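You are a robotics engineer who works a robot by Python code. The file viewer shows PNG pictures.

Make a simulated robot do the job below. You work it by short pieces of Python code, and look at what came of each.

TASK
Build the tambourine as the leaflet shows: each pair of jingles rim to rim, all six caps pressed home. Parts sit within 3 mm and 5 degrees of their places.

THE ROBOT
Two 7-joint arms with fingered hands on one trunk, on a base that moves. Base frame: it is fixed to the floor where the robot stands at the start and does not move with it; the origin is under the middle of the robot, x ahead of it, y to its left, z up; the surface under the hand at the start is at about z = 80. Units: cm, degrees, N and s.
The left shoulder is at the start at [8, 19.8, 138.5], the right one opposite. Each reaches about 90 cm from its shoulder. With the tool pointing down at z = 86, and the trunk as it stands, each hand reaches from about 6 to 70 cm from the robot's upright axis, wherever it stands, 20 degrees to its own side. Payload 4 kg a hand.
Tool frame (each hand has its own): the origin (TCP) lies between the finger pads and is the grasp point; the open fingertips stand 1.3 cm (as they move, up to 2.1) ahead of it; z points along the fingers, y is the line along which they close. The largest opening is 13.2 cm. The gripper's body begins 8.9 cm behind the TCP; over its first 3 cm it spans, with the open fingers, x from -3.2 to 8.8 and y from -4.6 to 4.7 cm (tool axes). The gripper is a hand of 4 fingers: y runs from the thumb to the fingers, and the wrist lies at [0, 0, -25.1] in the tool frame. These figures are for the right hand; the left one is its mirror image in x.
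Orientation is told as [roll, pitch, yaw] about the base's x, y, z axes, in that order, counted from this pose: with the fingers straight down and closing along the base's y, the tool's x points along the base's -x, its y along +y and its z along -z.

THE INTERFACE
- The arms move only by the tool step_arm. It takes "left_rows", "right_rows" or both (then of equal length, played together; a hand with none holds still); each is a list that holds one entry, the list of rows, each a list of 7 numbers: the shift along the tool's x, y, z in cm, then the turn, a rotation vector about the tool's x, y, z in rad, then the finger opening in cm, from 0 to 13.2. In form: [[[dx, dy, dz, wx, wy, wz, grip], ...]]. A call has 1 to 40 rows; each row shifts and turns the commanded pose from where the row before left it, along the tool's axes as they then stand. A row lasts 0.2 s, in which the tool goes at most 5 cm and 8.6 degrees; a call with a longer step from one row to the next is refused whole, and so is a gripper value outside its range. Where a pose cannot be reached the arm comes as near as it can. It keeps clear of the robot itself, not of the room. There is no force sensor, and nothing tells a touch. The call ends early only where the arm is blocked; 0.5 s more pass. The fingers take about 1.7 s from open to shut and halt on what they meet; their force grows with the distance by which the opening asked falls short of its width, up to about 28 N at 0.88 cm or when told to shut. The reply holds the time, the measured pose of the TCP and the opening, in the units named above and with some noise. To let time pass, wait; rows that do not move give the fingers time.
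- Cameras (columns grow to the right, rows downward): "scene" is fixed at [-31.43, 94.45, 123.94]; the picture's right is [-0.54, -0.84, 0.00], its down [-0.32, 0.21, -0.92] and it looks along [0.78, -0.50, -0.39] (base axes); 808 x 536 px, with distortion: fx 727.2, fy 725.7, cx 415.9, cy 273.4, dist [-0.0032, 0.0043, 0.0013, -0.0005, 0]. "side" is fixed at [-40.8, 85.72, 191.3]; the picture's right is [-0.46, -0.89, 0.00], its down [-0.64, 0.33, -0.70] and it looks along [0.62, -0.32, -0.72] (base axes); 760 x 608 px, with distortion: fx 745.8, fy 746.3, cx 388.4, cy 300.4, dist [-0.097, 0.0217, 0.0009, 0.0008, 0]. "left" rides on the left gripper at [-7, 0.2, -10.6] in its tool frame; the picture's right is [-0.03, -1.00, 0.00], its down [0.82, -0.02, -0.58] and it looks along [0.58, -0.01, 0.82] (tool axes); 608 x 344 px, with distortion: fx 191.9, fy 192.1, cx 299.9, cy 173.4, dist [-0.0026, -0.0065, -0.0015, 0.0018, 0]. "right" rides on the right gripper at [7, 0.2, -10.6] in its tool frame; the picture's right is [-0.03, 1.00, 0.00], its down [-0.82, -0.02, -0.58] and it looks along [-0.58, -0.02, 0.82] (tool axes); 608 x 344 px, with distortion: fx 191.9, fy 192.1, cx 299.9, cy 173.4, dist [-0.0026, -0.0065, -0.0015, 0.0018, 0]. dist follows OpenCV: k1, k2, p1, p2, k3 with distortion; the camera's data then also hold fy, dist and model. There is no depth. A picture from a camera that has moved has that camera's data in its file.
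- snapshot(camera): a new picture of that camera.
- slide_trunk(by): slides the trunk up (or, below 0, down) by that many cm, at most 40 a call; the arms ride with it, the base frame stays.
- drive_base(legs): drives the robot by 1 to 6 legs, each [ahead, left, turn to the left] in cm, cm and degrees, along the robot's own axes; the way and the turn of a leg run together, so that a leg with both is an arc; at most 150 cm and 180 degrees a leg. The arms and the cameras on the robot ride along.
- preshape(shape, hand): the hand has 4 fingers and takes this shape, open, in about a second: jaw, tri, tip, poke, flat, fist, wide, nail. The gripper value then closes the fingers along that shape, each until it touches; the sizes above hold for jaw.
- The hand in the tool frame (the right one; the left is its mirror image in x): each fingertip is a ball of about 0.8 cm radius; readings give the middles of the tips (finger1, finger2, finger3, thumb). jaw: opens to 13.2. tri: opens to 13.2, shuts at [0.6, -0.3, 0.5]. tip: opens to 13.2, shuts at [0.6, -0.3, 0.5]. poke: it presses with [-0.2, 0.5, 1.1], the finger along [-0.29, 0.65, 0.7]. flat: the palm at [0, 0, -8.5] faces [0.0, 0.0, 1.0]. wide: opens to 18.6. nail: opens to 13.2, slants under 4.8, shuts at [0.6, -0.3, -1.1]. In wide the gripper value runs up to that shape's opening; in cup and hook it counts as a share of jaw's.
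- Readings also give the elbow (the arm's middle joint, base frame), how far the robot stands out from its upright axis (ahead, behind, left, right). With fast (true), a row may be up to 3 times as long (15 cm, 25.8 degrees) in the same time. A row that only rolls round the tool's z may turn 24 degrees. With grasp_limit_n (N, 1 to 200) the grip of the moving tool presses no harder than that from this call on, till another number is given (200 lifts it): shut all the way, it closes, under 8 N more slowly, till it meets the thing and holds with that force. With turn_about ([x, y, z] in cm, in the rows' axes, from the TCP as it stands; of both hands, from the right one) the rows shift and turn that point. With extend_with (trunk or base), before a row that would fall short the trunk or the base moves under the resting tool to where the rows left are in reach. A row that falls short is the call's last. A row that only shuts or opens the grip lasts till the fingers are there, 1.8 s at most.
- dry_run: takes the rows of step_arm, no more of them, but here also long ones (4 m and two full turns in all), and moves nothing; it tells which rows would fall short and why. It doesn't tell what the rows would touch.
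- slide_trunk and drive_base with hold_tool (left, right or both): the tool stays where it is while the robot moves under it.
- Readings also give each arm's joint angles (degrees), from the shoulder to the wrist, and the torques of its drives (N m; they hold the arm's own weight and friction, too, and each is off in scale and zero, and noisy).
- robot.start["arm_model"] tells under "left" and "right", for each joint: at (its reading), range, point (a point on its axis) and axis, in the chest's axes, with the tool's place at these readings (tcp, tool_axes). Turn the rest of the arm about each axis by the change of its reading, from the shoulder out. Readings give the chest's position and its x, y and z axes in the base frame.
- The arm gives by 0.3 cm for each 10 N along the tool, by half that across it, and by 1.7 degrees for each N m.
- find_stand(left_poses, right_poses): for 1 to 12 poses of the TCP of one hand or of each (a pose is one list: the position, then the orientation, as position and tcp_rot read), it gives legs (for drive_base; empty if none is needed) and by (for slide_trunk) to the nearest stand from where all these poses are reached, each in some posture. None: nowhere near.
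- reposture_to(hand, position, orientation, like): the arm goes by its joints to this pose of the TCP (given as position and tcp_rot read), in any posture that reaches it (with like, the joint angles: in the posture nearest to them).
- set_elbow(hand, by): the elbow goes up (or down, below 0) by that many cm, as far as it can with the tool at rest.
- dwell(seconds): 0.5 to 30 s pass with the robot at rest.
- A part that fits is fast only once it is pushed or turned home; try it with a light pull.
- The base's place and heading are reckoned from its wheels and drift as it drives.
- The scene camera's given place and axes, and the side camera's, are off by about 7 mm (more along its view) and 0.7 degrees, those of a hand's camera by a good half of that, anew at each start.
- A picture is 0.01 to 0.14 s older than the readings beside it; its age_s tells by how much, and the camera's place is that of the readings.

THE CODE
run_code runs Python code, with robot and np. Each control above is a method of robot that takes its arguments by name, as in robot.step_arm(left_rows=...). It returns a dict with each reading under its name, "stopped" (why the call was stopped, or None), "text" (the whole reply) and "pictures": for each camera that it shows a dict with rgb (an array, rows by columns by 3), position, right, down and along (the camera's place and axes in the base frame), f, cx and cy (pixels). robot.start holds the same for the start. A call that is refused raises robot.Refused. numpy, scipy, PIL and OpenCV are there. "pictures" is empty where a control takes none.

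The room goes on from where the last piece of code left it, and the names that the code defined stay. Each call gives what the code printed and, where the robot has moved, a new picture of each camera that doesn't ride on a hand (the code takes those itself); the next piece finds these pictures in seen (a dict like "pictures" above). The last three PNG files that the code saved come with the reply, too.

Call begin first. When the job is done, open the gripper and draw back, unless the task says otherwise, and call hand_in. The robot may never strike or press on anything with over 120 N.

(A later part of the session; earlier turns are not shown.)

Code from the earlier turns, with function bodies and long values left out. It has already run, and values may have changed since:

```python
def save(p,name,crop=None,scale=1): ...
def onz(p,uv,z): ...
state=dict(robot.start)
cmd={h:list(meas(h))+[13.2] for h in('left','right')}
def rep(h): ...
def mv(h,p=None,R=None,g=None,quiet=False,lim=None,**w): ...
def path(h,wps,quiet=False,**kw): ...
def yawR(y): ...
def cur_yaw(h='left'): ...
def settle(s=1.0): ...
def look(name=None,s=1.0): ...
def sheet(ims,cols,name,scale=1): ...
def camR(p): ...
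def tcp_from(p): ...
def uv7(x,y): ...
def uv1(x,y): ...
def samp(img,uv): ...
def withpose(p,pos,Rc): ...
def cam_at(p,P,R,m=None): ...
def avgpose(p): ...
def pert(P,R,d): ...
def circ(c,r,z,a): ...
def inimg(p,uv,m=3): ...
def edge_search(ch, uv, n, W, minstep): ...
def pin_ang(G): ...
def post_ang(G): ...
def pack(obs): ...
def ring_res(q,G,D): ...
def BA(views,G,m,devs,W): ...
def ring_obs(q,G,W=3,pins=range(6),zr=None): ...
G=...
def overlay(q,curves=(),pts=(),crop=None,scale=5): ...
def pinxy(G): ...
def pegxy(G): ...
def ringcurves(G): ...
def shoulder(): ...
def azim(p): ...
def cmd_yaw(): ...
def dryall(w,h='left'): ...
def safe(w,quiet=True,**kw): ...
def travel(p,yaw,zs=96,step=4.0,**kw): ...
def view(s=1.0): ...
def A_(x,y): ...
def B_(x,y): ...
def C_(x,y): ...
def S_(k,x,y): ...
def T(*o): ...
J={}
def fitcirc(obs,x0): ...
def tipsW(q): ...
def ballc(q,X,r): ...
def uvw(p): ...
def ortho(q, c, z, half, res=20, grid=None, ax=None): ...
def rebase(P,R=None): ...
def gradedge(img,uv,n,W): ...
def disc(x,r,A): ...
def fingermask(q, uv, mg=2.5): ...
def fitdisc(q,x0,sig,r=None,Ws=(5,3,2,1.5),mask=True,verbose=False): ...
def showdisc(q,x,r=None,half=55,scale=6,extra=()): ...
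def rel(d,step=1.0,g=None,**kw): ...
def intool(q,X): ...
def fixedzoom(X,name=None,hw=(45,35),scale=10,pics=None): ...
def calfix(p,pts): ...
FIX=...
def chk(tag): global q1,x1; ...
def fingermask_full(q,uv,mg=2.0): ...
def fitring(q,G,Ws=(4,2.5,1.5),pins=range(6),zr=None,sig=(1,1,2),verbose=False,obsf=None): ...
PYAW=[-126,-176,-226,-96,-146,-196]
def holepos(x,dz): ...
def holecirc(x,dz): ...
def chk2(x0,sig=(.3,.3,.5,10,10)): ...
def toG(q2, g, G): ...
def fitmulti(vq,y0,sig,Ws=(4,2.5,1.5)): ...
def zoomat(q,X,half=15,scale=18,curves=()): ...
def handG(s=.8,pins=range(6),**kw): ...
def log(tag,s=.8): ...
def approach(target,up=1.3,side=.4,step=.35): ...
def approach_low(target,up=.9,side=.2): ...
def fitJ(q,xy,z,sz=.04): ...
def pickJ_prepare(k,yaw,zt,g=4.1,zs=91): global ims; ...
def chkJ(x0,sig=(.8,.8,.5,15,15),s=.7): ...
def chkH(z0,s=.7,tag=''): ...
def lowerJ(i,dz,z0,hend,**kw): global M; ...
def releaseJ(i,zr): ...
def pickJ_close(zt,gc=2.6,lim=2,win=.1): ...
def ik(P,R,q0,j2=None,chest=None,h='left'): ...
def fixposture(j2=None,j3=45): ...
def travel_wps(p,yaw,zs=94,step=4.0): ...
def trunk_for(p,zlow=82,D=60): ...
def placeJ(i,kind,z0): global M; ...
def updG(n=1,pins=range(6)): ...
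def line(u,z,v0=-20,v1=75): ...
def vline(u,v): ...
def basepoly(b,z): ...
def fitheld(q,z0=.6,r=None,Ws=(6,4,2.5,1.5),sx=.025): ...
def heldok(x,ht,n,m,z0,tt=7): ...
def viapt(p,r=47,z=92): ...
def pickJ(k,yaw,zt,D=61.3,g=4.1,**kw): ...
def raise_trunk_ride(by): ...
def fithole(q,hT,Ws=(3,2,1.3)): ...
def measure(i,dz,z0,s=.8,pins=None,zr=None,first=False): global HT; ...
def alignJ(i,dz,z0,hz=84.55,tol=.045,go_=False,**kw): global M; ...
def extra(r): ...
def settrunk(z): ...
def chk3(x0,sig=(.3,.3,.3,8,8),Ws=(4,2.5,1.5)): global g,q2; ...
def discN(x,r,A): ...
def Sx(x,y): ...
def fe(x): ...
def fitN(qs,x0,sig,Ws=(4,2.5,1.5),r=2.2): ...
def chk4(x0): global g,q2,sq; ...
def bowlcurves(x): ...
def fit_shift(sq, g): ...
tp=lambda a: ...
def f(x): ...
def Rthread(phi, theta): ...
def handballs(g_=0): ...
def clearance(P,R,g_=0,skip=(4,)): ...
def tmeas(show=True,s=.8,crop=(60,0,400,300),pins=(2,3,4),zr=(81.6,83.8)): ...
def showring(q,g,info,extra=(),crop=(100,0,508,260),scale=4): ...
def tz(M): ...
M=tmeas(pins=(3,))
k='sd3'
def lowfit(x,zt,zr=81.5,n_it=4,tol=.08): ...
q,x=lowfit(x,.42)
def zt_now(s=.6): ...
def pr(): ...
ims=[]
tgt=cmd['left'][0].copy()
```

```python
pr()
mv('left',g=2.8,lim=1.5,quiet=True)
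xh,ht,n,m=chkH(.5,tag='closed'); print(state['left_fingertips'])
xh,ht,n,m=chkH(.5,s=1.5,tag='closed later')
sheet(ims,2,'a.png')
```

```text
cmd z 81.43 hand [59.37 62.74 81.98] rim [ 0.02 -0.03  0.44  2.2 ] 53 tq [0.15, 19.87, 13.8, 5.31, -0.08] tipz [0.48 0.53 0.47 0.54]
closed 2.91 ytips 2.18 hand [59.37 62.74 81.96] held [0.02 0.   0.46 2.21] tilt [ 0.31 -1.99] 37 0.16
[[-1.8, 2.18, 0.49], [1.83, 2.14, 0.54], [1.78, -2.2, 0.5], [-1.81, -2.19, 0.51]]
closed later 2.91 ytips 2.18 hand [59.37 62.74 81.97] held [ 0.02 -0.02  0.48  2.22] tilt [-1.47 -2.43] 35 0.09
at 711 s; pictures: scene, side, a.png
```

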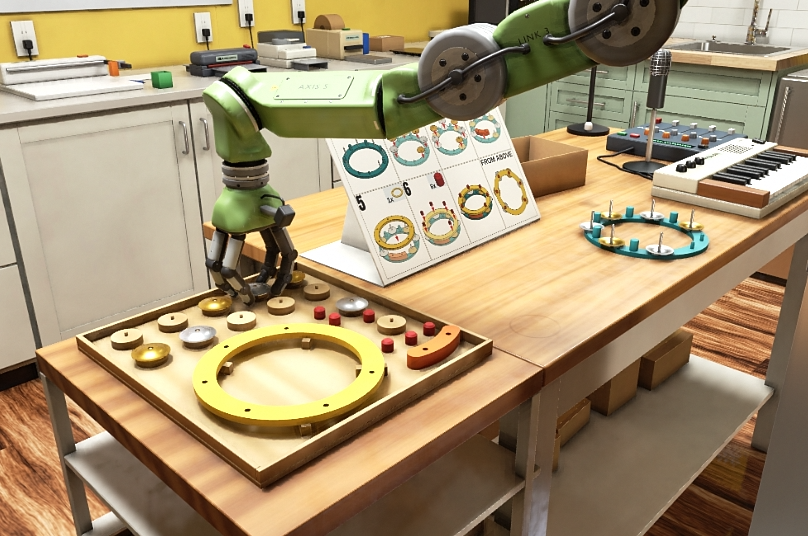

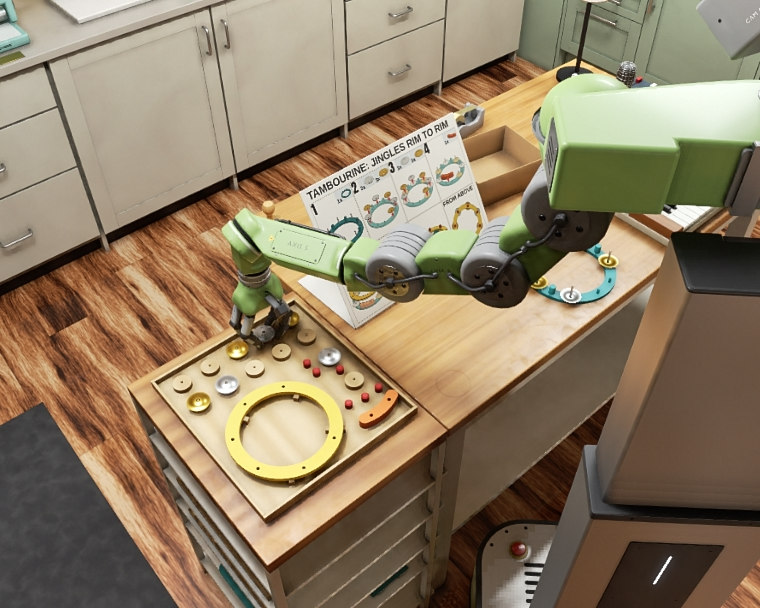

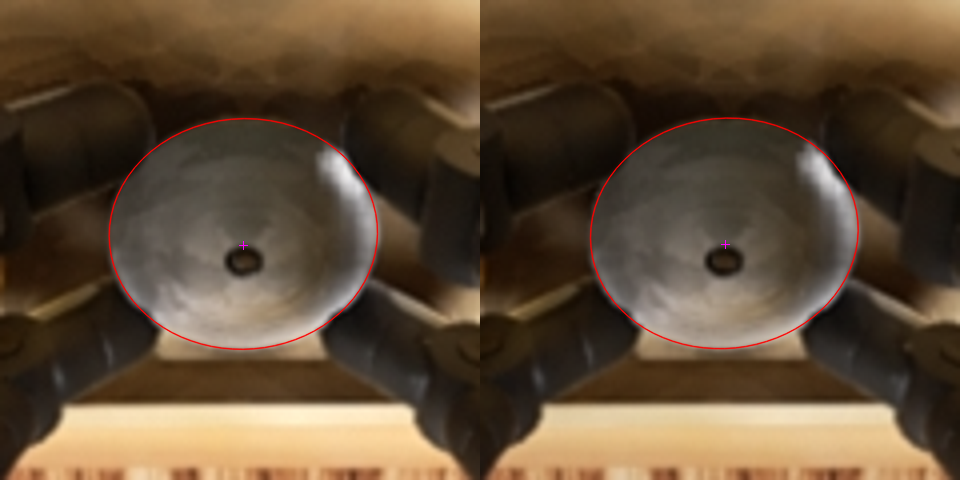

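```python
ims=[]
rel([0,0,.35],.15); xh,ht,n,m=chkH(.5,.6,'lift.35')
if heldok(xh,ht,n,m,.47):
    rel([0,0,.7],.2); xh,ht,n,m=chkH(.5,1.0,'lift1.05')
    xh,ht,n,m=chkH(.5,3.0,'later')
sheet(ims,3,'a.png'); fixedzoom(xh[:3],'b.png')
```

```text
lift.35 2.91 ytips 2.18 hand [59.33 62.75 82.4 ] held [ 0.02 -0.01  0.47  2.22] tilt [-0.23 -1.62] 33 0.08
lift1.05 2.91 ytips 2.18 hand [59.34 62.66 83.15] held [0.02 0.   0.45 2.21] tilt [ 0.08 -1.09] 31 0.09
later 2.91 ytips 2.18 hand [59.34 62.66 83.15] held [0.02 0.01 0.45 2.21] tilt [ 0.64 -1.16] 31 0.09
at 718 s; pictures: scene, side, a.png, b.png
```

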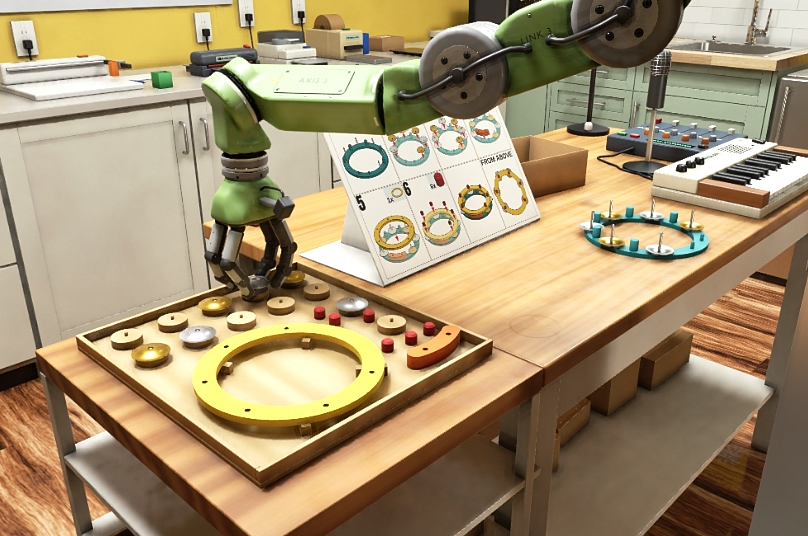

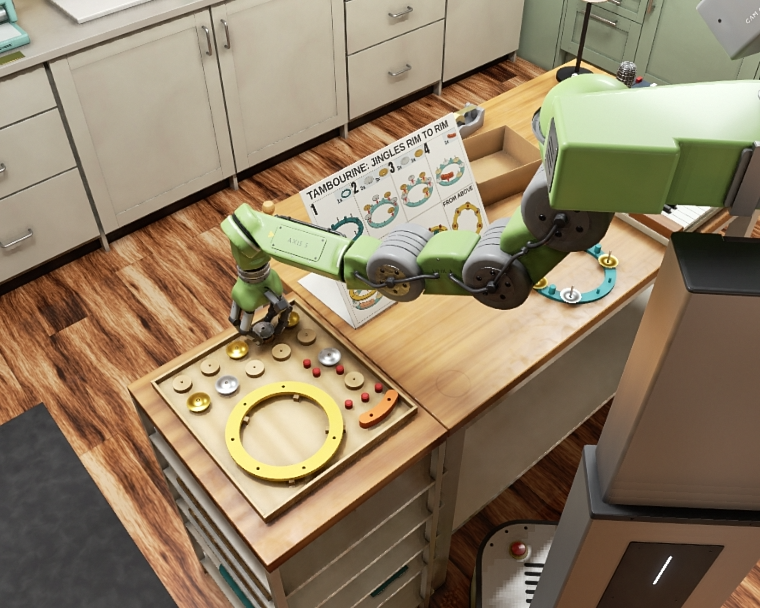

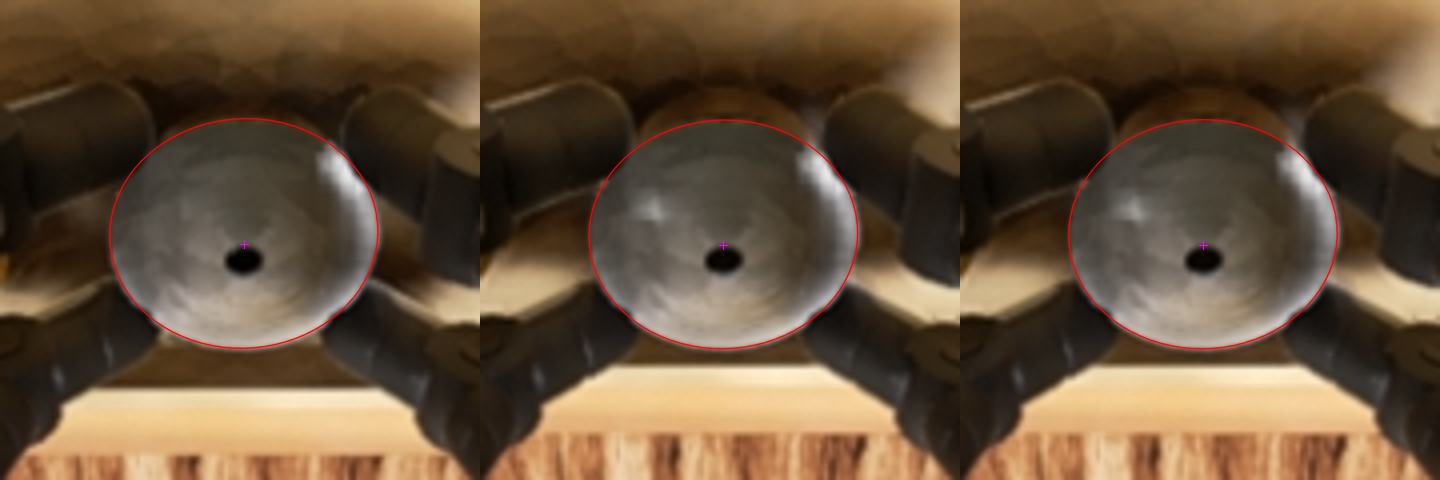

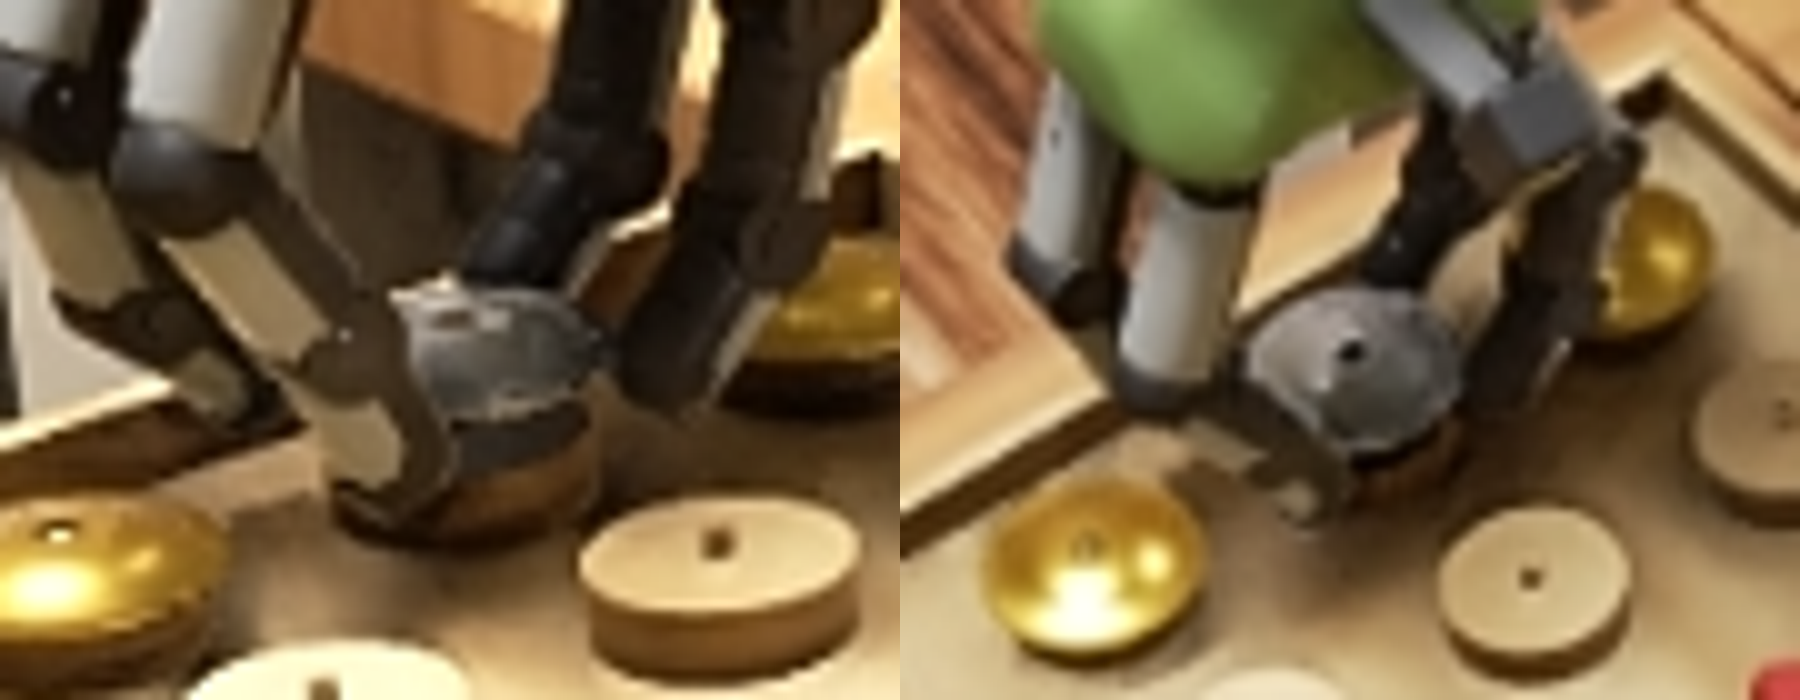

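```python
def reb():
    # re-tie my bookkeeping of the commanded pose to the measured one (free air only)
    q=view(.6); rebase(q['base'][0]); return q
z0=.45; ims=[]
rel([0,0,3],1.2); safe([dict(p=cmd['left'][0]+[0,0,3],step=2),dict(p=viapt(J[k]),step=3)]); settrunk(139.5); reb()
i=0
travel([*pinxy(G)[i],89],PYAW[i],zs=90,step=3)
path('left',[dict(p=[*pinxy(G)[i],84.55-.48+z0+1.6],step=1)],quiet=True)
kw=dict(zr=(82.3,83.9))
ok=alignJ(i,.48,z0,**kw); print(ok)
sheet(ims+[overlay(M['q'],crop=(275,140,325,190),scale=9)],3,'a.png')
```

```text
trunk 138.69 hand err [0.47 0.12 0.77] [67.5, 0.9, 56.4, 43.2, 43.3, -124.7, -69.4]
 rim [ 0.01 -0.01  0.42  2.23] [-1. -1.] 34 | hole [ 0.01  0.   -0.03] 0.28 29 | z 85.71 pin-hole [ 0.49 -0.03] | ring [0.03 0.02 0.23 0.06] 0.05
 rim [ 0.01 -0.    0.44  2.23] [-0. -1.] 41 | hole [ 0.   -0.01 -0.03] 0.29 11 | z 84.65 pin-hole [ 0.06 -0.09] | ring [0.04 0.1  0.22 0.07] 0.07
 rim [0.01 0.   0.44 2.23] [-0. -1.] 40 | hole [-0.    0.01 -0.03] 0.3 20 | z 84.53 pin-hole [-0.07  0.02] | ring [0.04 0.14 0.24 0.1 ] 0.06
 rim [ 0.01 -0.    0.44  2.23] [ 0. -1.] 42 | hole [-0.01  0.01 -0.03] 0.31 13 | z 84.61 pin-hole [ 0.02 -0.01] | ring [-0.02  0.13  0.2   0.04] 0.06
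True
at 739 s; pictures: scene, side, a.png
```

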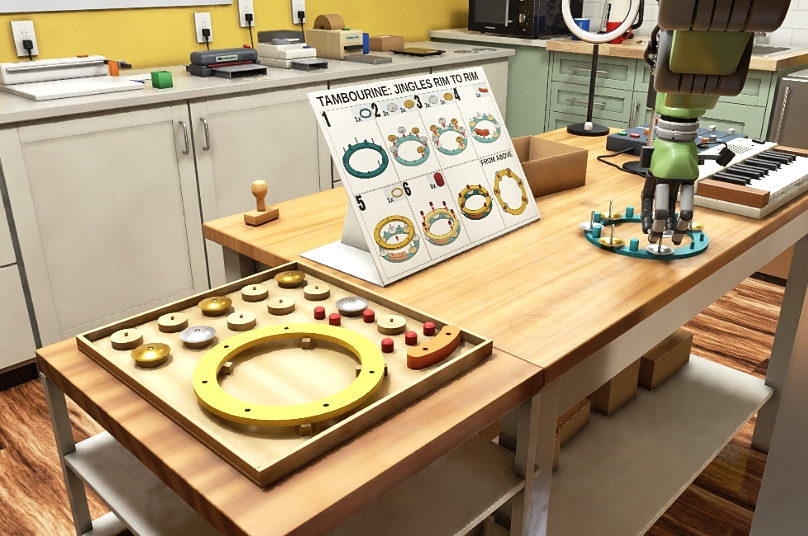

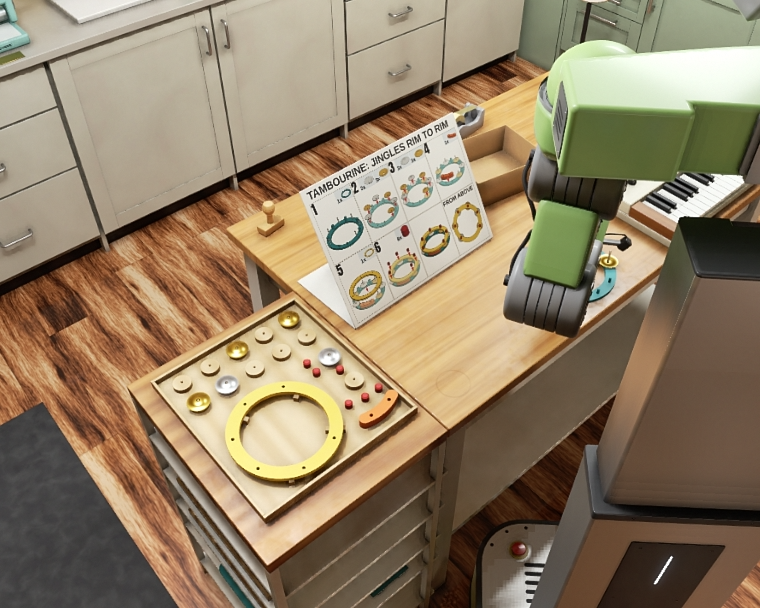

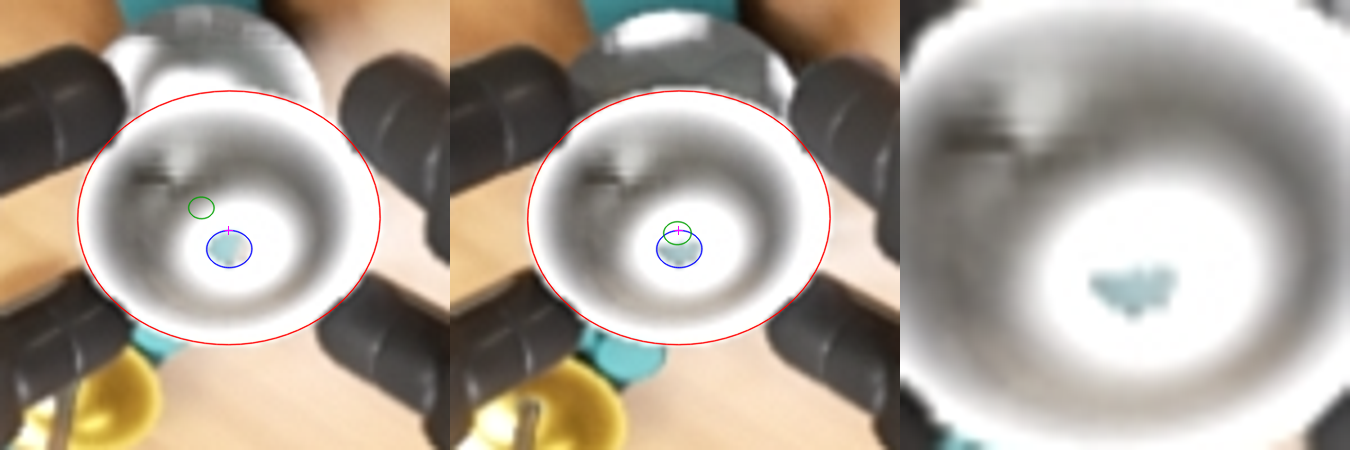

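```python
ims=[]
rel([0,0,-(M['h'][2]-83.6)],.2); M=measure(i,.48,z0,**kw); ims.append(M['im']); print(M['ok'])
sheet(ims+[overlay(M['q'],crop=(275,140,325,190),scale=9)],3,'a.png')
```

```text
rim [ 0.01 -0.01  0.44  2.23] [-0. -1.] 37 | hole [ 0.03 -0.01 -0.03] 0.3 11 | z 83.57 pin-hole [-0.01  0.02] | ring [-0.01  0.14  0.24 -0.01] 0.06
True
at 741 s; pictures: scene, side, a.png
```

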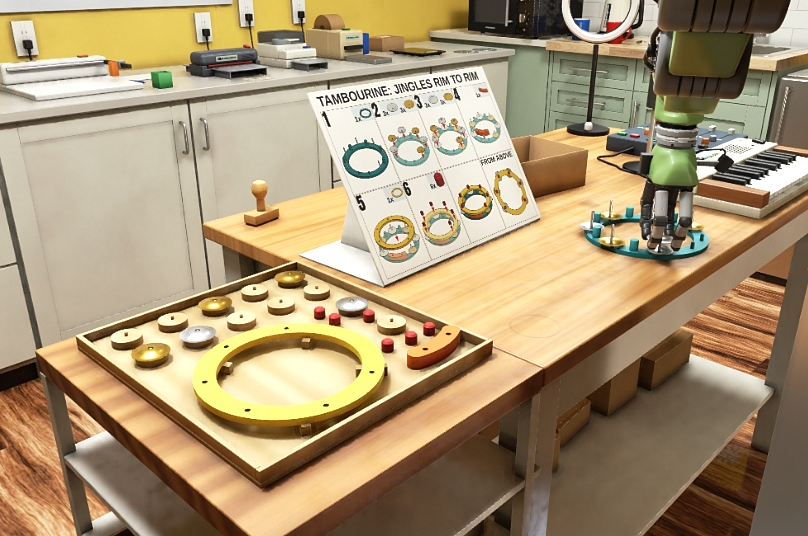

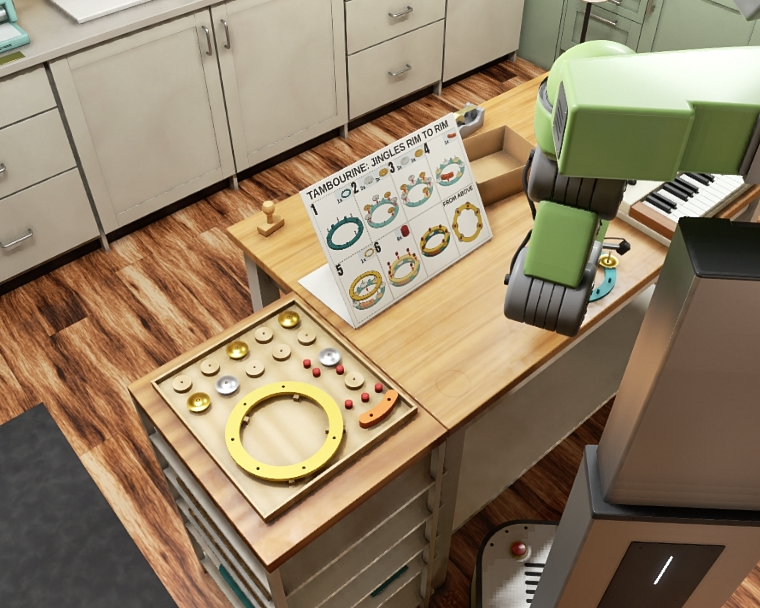

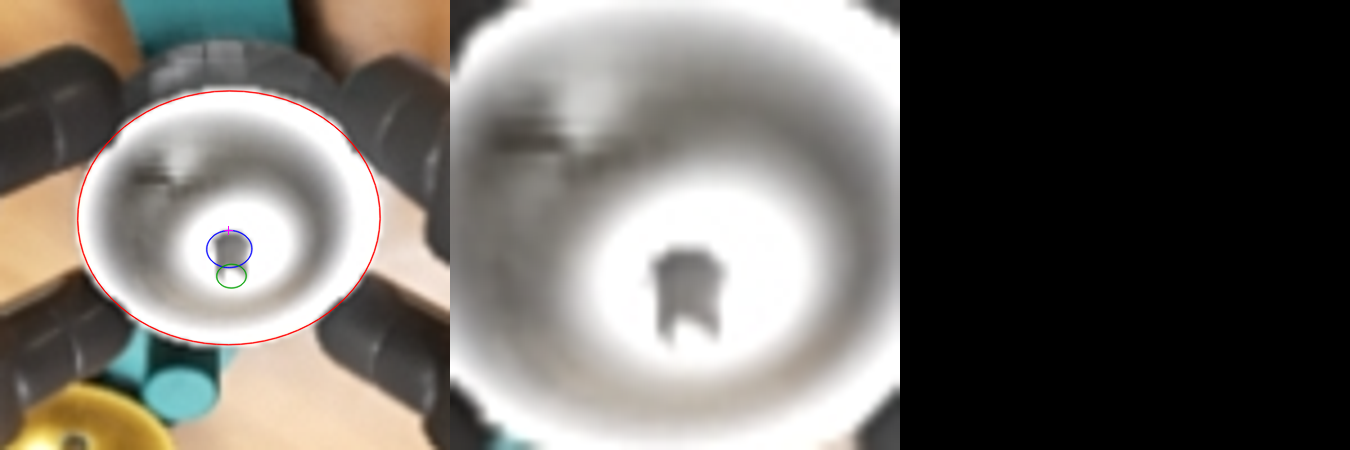

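```python
ims=[]
rel([*(M['d']*.5),82.5-M['h'][2]],.3); M=measure(i,.48,z0,s=.5,**kw); ims.append(M['im'])
releaseJ(i,81.35)
sheet(ims,3,'a.png'); fixedzoom(np.r_[pinxy(G)[i],81.5],'b.png',hw=(30,22),scale=14)
```

```text
rim [0.02 0.   0.44 2.23] [ 0. -0.] 41 | hole [ 0.05  0.01 -0.03] 0.32 20 | z 82.46 pin-hole [ 0.07 -0.05] | ring [-0.06  0.14  0.16  0.  ] 0.06
placed 0 [-0.05 -0.08] [81.46  2.26 -1.99] 74 0.08
at 746 s; pictures: scene, side, a.png, b.png
```

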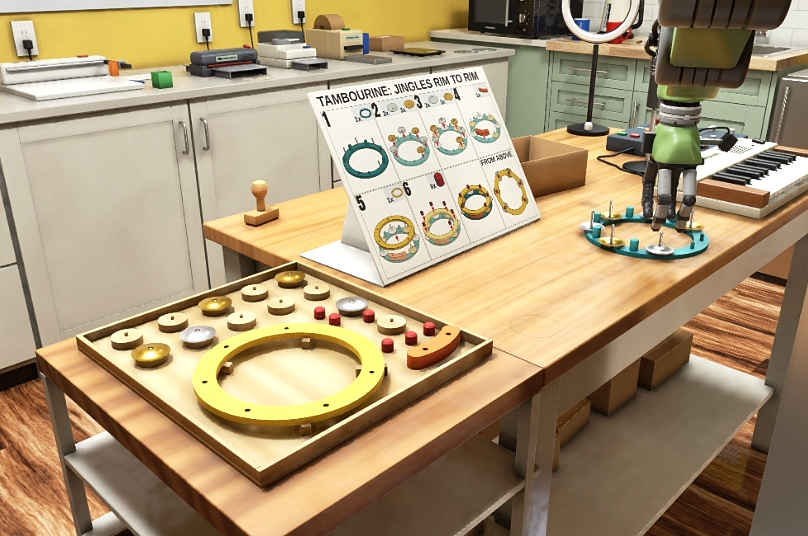

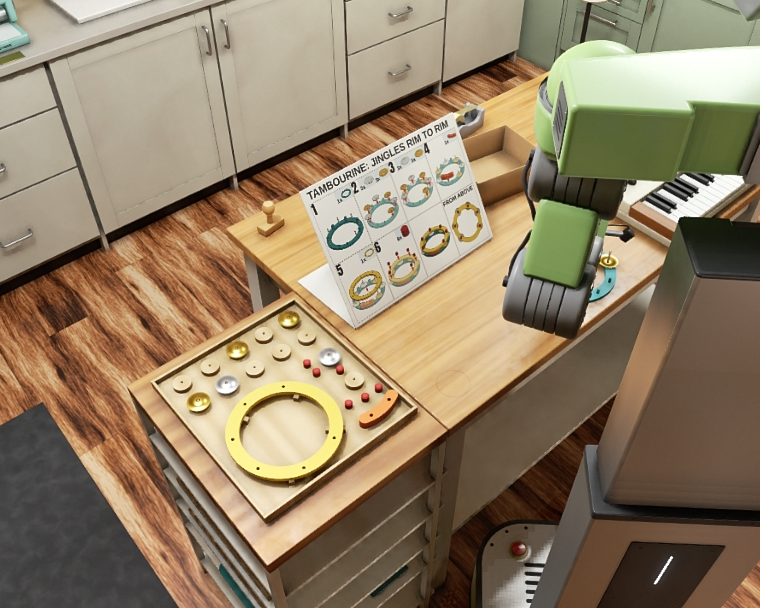

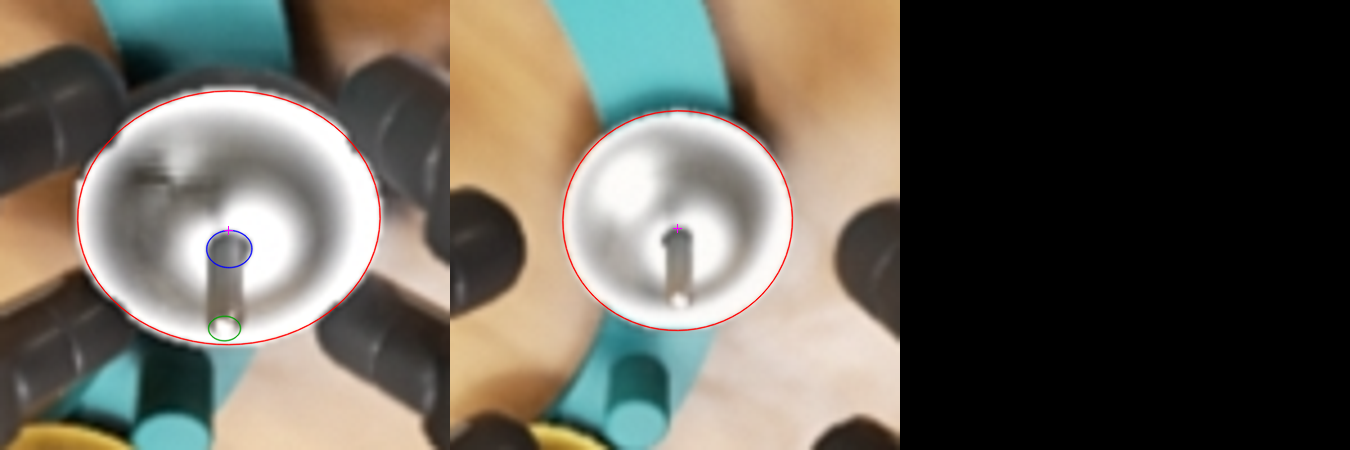

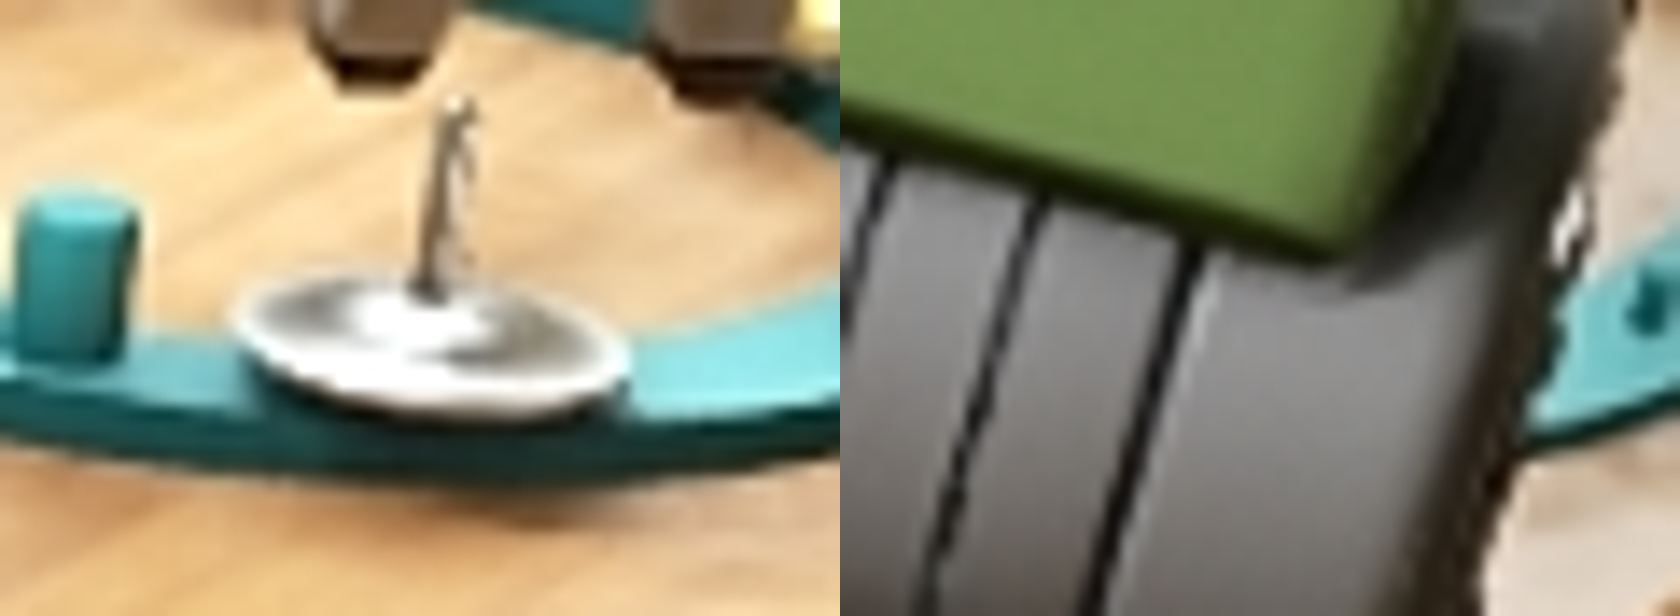

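```python
def rimz(q):
    P,R=q['base']; xh,ht,n,m=fitheld(q,.5,sx=.15)
    x,n,m=fitdisc(q,np.r_[xh[:3],0,0],np.array([.3,.3,.3,.5,.5]),r=2.215,Ws=(2.5,1.5)); return x,intool(q,x[:3]),n,m
def pickD_prep(k,yaw,D=60.5,zt=.48):
    global ims,q,x,tgt
    mv('left',g=4.1,quiet=True)
    tz=trunk_for(J[k],D=D); low=tz<state['chest position'][2]-1
    if low: travel(viapt(J[k]),yaw,zs=92); settrunk(tz); reb()
    travel([*J[k][:2],86],yaw,zs=90)
    q=view(.8); x,n,m=fitJ(q,J[k],81.53); print(k,'hover fit',x,n,round(m,2),'hand',q['base'][0],state['left_joint angles'])
    ims=[showdisc(q,x,r=2.22,half=60,scale=4)]
    assert np.linalg.norm(x[:2]-J[k][:2])<.5 and m<.35
    tgt=cmd['left'][0]+np.r_[x[:2],82.45]-q['base'][0]
    tq0=None
    for it in range(7):
        approach_low(tgt); q=view(.8); x,ht,n,m=rimz(q); P,R=q['base']; tq=state['left_joint torques'][1:4]
        if tq0 is None: tq0=np.array(tq)
        dt=np.array(tq)-tq0
        print(' low',ht,n,round(m,2),'hand',P,'dtq',dt)
        assert n>30 and m<.3
        e=R@np.array([ht[0]-.02,ht[1],0]); e[2]=zt-ht[2]
        touch=dt.sum()<-1.0
        if touch: e[2]=.1
        elif np.linalg.norm(e[:2])<.09 and (abs(e[2])<.045) : break
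        tgt=tgt+e*np.array([.8,.8,.85])
    ims.append(showdisc(q,x,r=2.22,half=60,scale=4)); return low
def pickD_close(k,low):
    mv('left',g=3.5,lim=1.5,quiet=True); settle(.5)
    mv('left',g=2.8,lim=1.5,quiet=True)
    xh,ht,n,m=chkH(.47,tag='closed')
    if not heldok(xh,ht,n,m,.45,6) or state['left_grip_width']>3.1: return None
    rel([0,0,.35],.15); xh,h2,n,m=chkH(.47,.6,'lift.35')
    if not (heldok(xh,h2,n,m,ht[2]) and abs(h2[2]-ht[2])<.12): return None
    rel([0,0,.8],.2); xh,h2,n,m=chkH(.47,.8,'lift1.15')
    if not heldok(xh,h2,n,m,ht[2]): return None
    rel([0,0,3],1.2)
    if low: safe([dict(p=cmd['left'][0]+[0,0,3],step=2),dict(p=viapt(J[k]),step=3)]); settrunk(139.5); reb()
    return h2[2]
def placeD(i,z0,D=59):
    global M
    dz=.48; kw=dict(zr=(82.3,83.9))
    travel([*pinxy(G)[i],89],PYAW[i],zs=90,step=3)
    zt=trunk_for(pinxy(G)[i],D=D)
    if zt<state['chest position'][2]-1: settrunk(zt); reb()
    path('left',[dict(p=[*pinxy(G)[i],84.55-dz+z0+1.6],step=1)],quiet=True)
    if not alignJ(i,dz,z0,**kw): return False
    ims.append(overlay(M['q'],crop=(275,140,325,190),scale=9))
    return True
def finishD(i,z0):
    global M
    dz=.48; kw=dict(zr=(82.3,83.9))
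    rel([0,0,-(M['h'][2]-83.6)],.2); M=measure(i,dz,z0,**kw); ims.append(M['im'])
    if not M['ok']: return False
    rel([*(M['d']*.5),82.5-M['h'][2]],.3); M=measure(i,dz,z0,s=.5,**kw); ims.append(M['im'])
    if not M['ok']: return False
    releaseJ(i,81.35); rel([0,0,3],2)
    if state['chest position'][2]<138: settrunk(139.5); reb()
    return True
k='gd3'; rel([0,0,3],2)
low=pickD_prep(k,-166); z0=pickD_close(k,low); print(z0)
sheet(ims,4,'a.png')
```

```text
trunk 127.7 hand err [-0.26 -0.05 -0.02] [73.7, -0.6, 70.3, 43.5, 60.0, -148.1, -59.0]
gd3 hover fit [57.89 68.89 81.56  0.01  0.09] 42 0.14 hand [57.64 68.89 85.96] [73.6, 31.9, 33.7, 33.7, 42.1, -122.5, -76.9]
 low [-0.31  0.02  1.02] 53 0.17 hand [58.11 69.01 82.54] dtq [0. 0. 0.]
 low [-0.04  0.03  0.49] 54 0.18 hand [57.75 68.96 82.07] dtq [ 0.71 -0.16 -0.28]
closed 2.84 ytips 2.21 hand [57.75 68.96 82.07] held [0.02 0.03 0.54 2.21] tilt [ 1.56 -3.59] 26 0.09
lift.35 2.84 ytips 2.21 hand [57.84 68.94 82.34] held [0.01 0.04 0.65 2.24] tilt [ 1.7  -5.97] 27 0.11
lift1.15 2.84 ytips 2.21 hand [57.82 68.98 83.13] held [0.02 0.06 0.42 2.22] tilt [0.54 0.19] 28 0.06
 trunk 139.0 hand err [-0.08 -0.15 -0.07] [73.5, 0.1, 55.5, 43.9, 42.4, -122.9, -76.5]
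0.42043803515439865
at 779 s; pictures: scene, side, a.png
```

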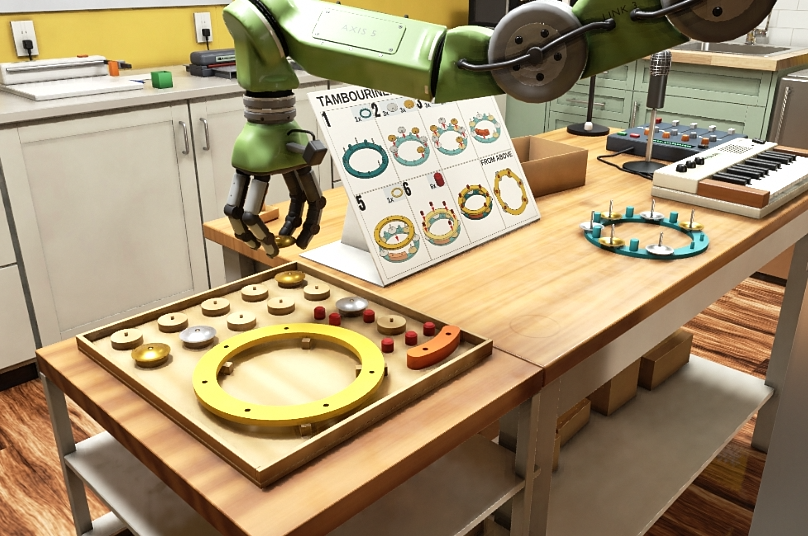

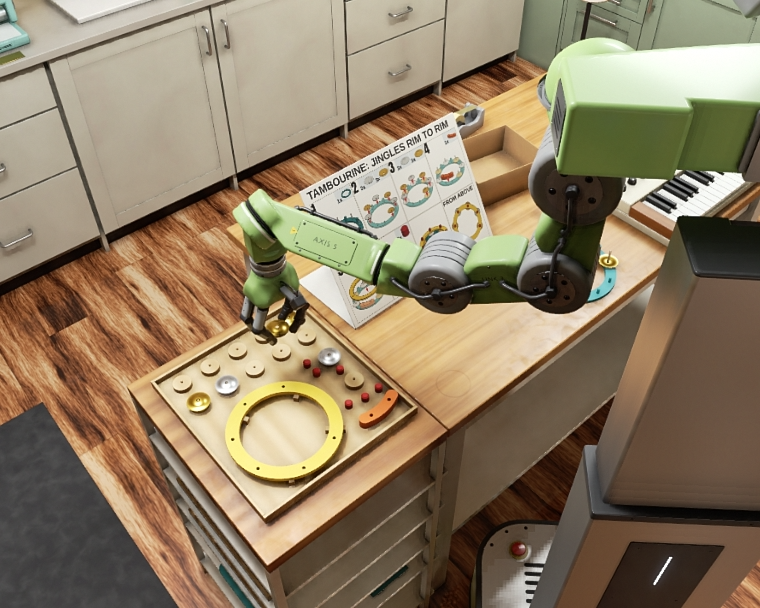

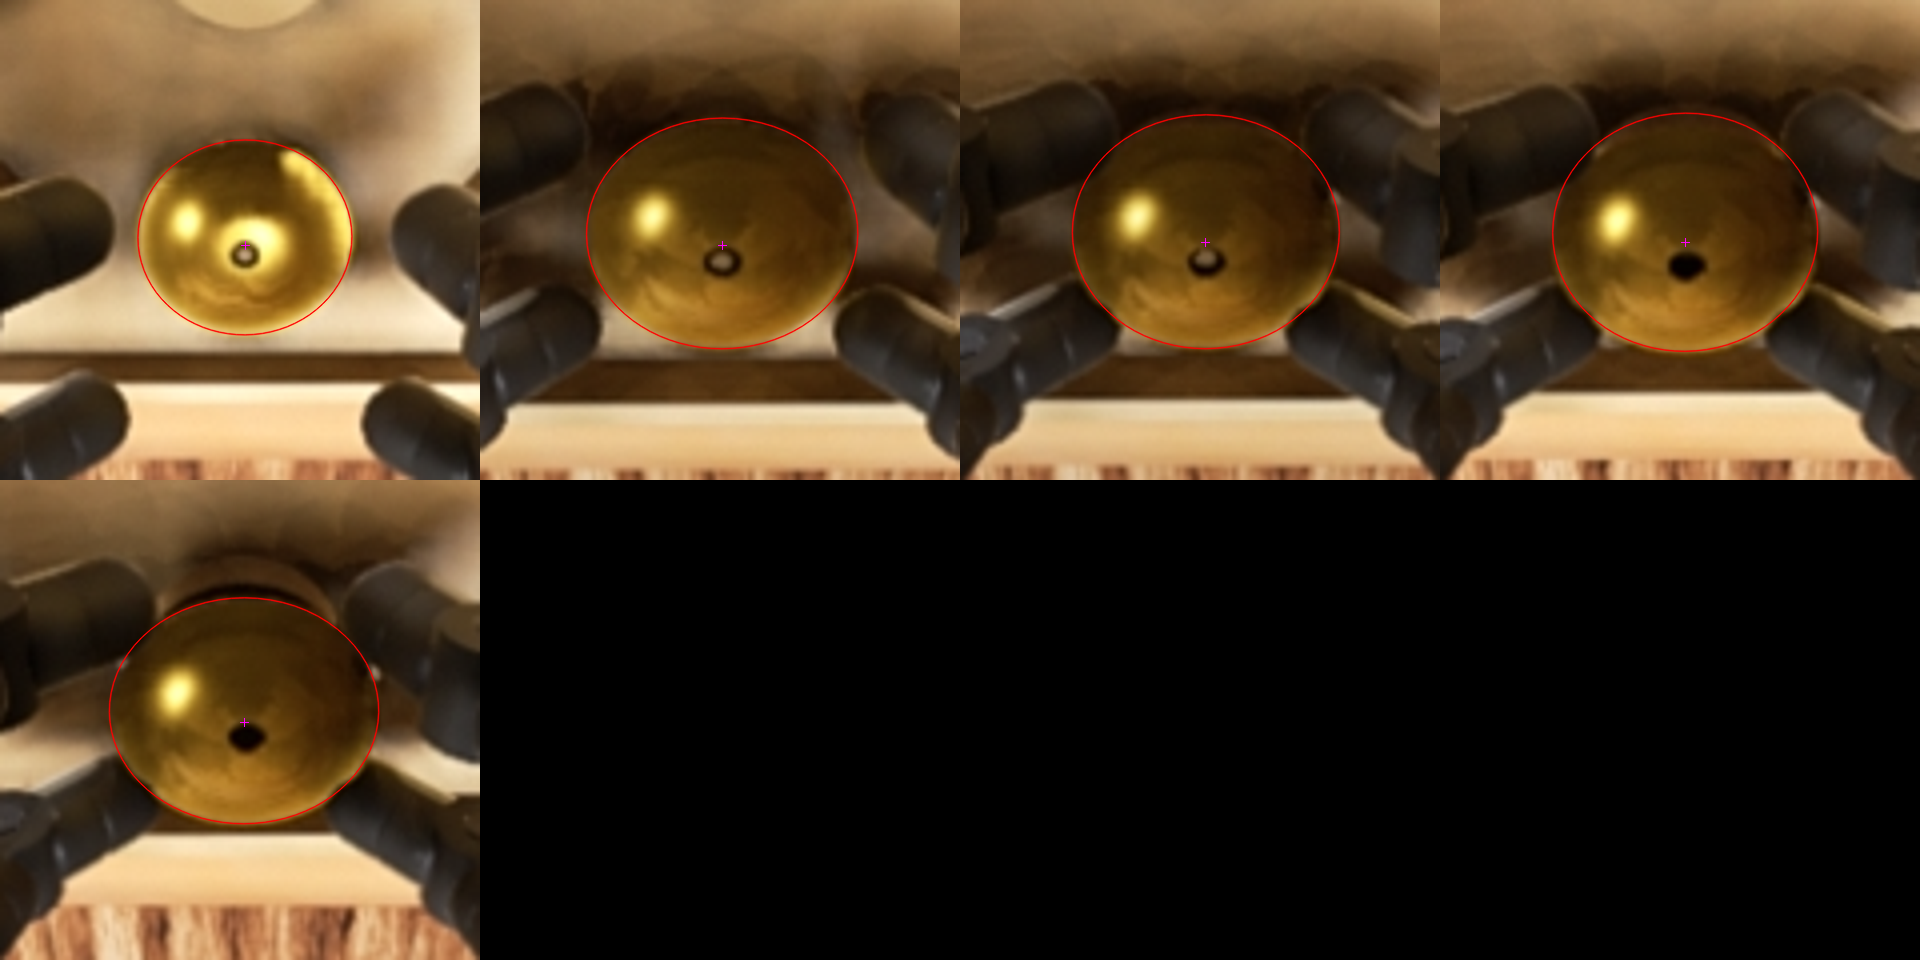

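```python
ims=[]; i=1; z0=.44
print(placeD(i,z0)); sheet(ims,4,'a.png')
```

```text
rim [ 0.03 -0.1   0.1   2.2 ] [0. 1.] 9 | hole [ 0.05  0.03 -0.04] 0.33 5 | z 85.77 pin-hole [ 0.41 -0.1 ] | ring [-0.    0.08  0.25  0.07] 0.06
False
at 787 s; pictures: scene, side, a.png
```

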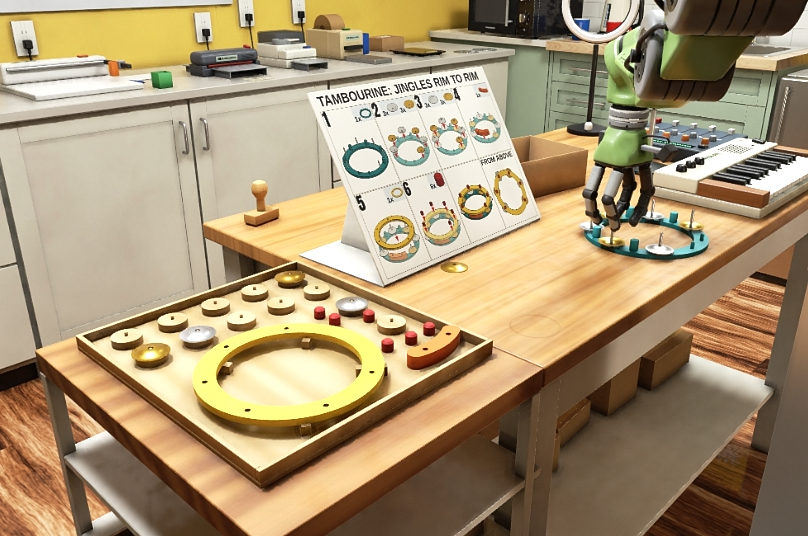

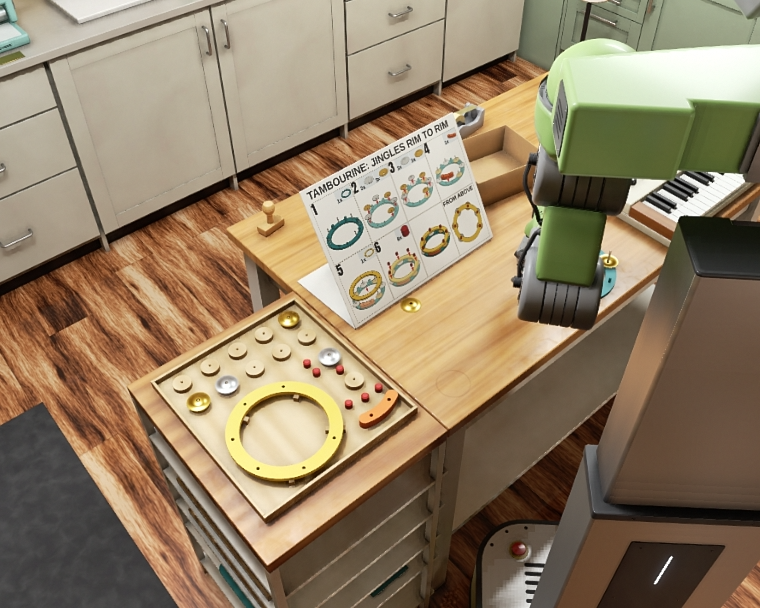

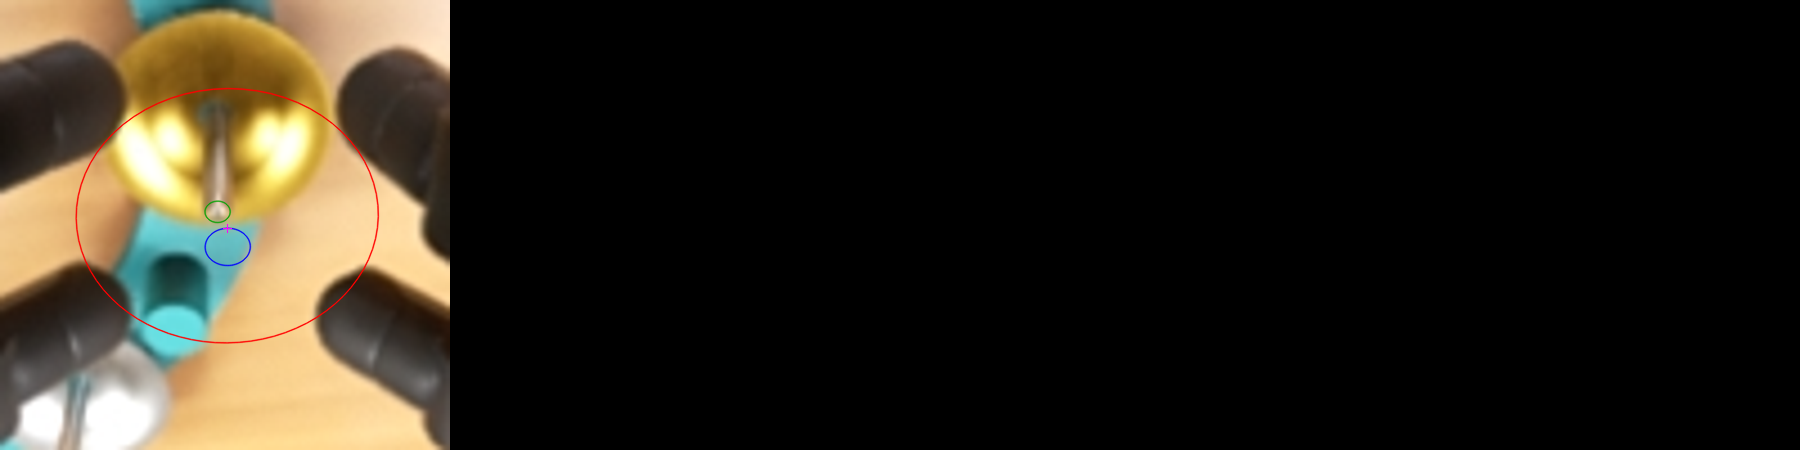

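```python
X=onz(FIX['scene'],np.array([454,267.]),80.3); X2=onz(FIX['side'],np.array([411,305.]),80.3); print(X,X2,uvw(np.ravel(X)))
fixedzoom(np.ravel(X),'b.png',hw=(30,22),scale=14)
Xd=np.ravel(X)
mv('left',g=4.1,quiet=True)
travel([Xd[0]-1,Xd[1],90],-166,zs=92)
q=view(.8); save(q,'a.png',scale=2.5); print(q['base'][0],state['left_joint angles'])
```

```text
[[54.04 32.4  80.3 ]] [[53.81 32.35 80.3 ]] [60.31 18.26]
[52.76 32.59 89.96] [34.2, -30.0, 75.6, 51.2, 40.2, -119.3, -39.2]
at 792 s; pictures: scene, side, b.png, a.png
```

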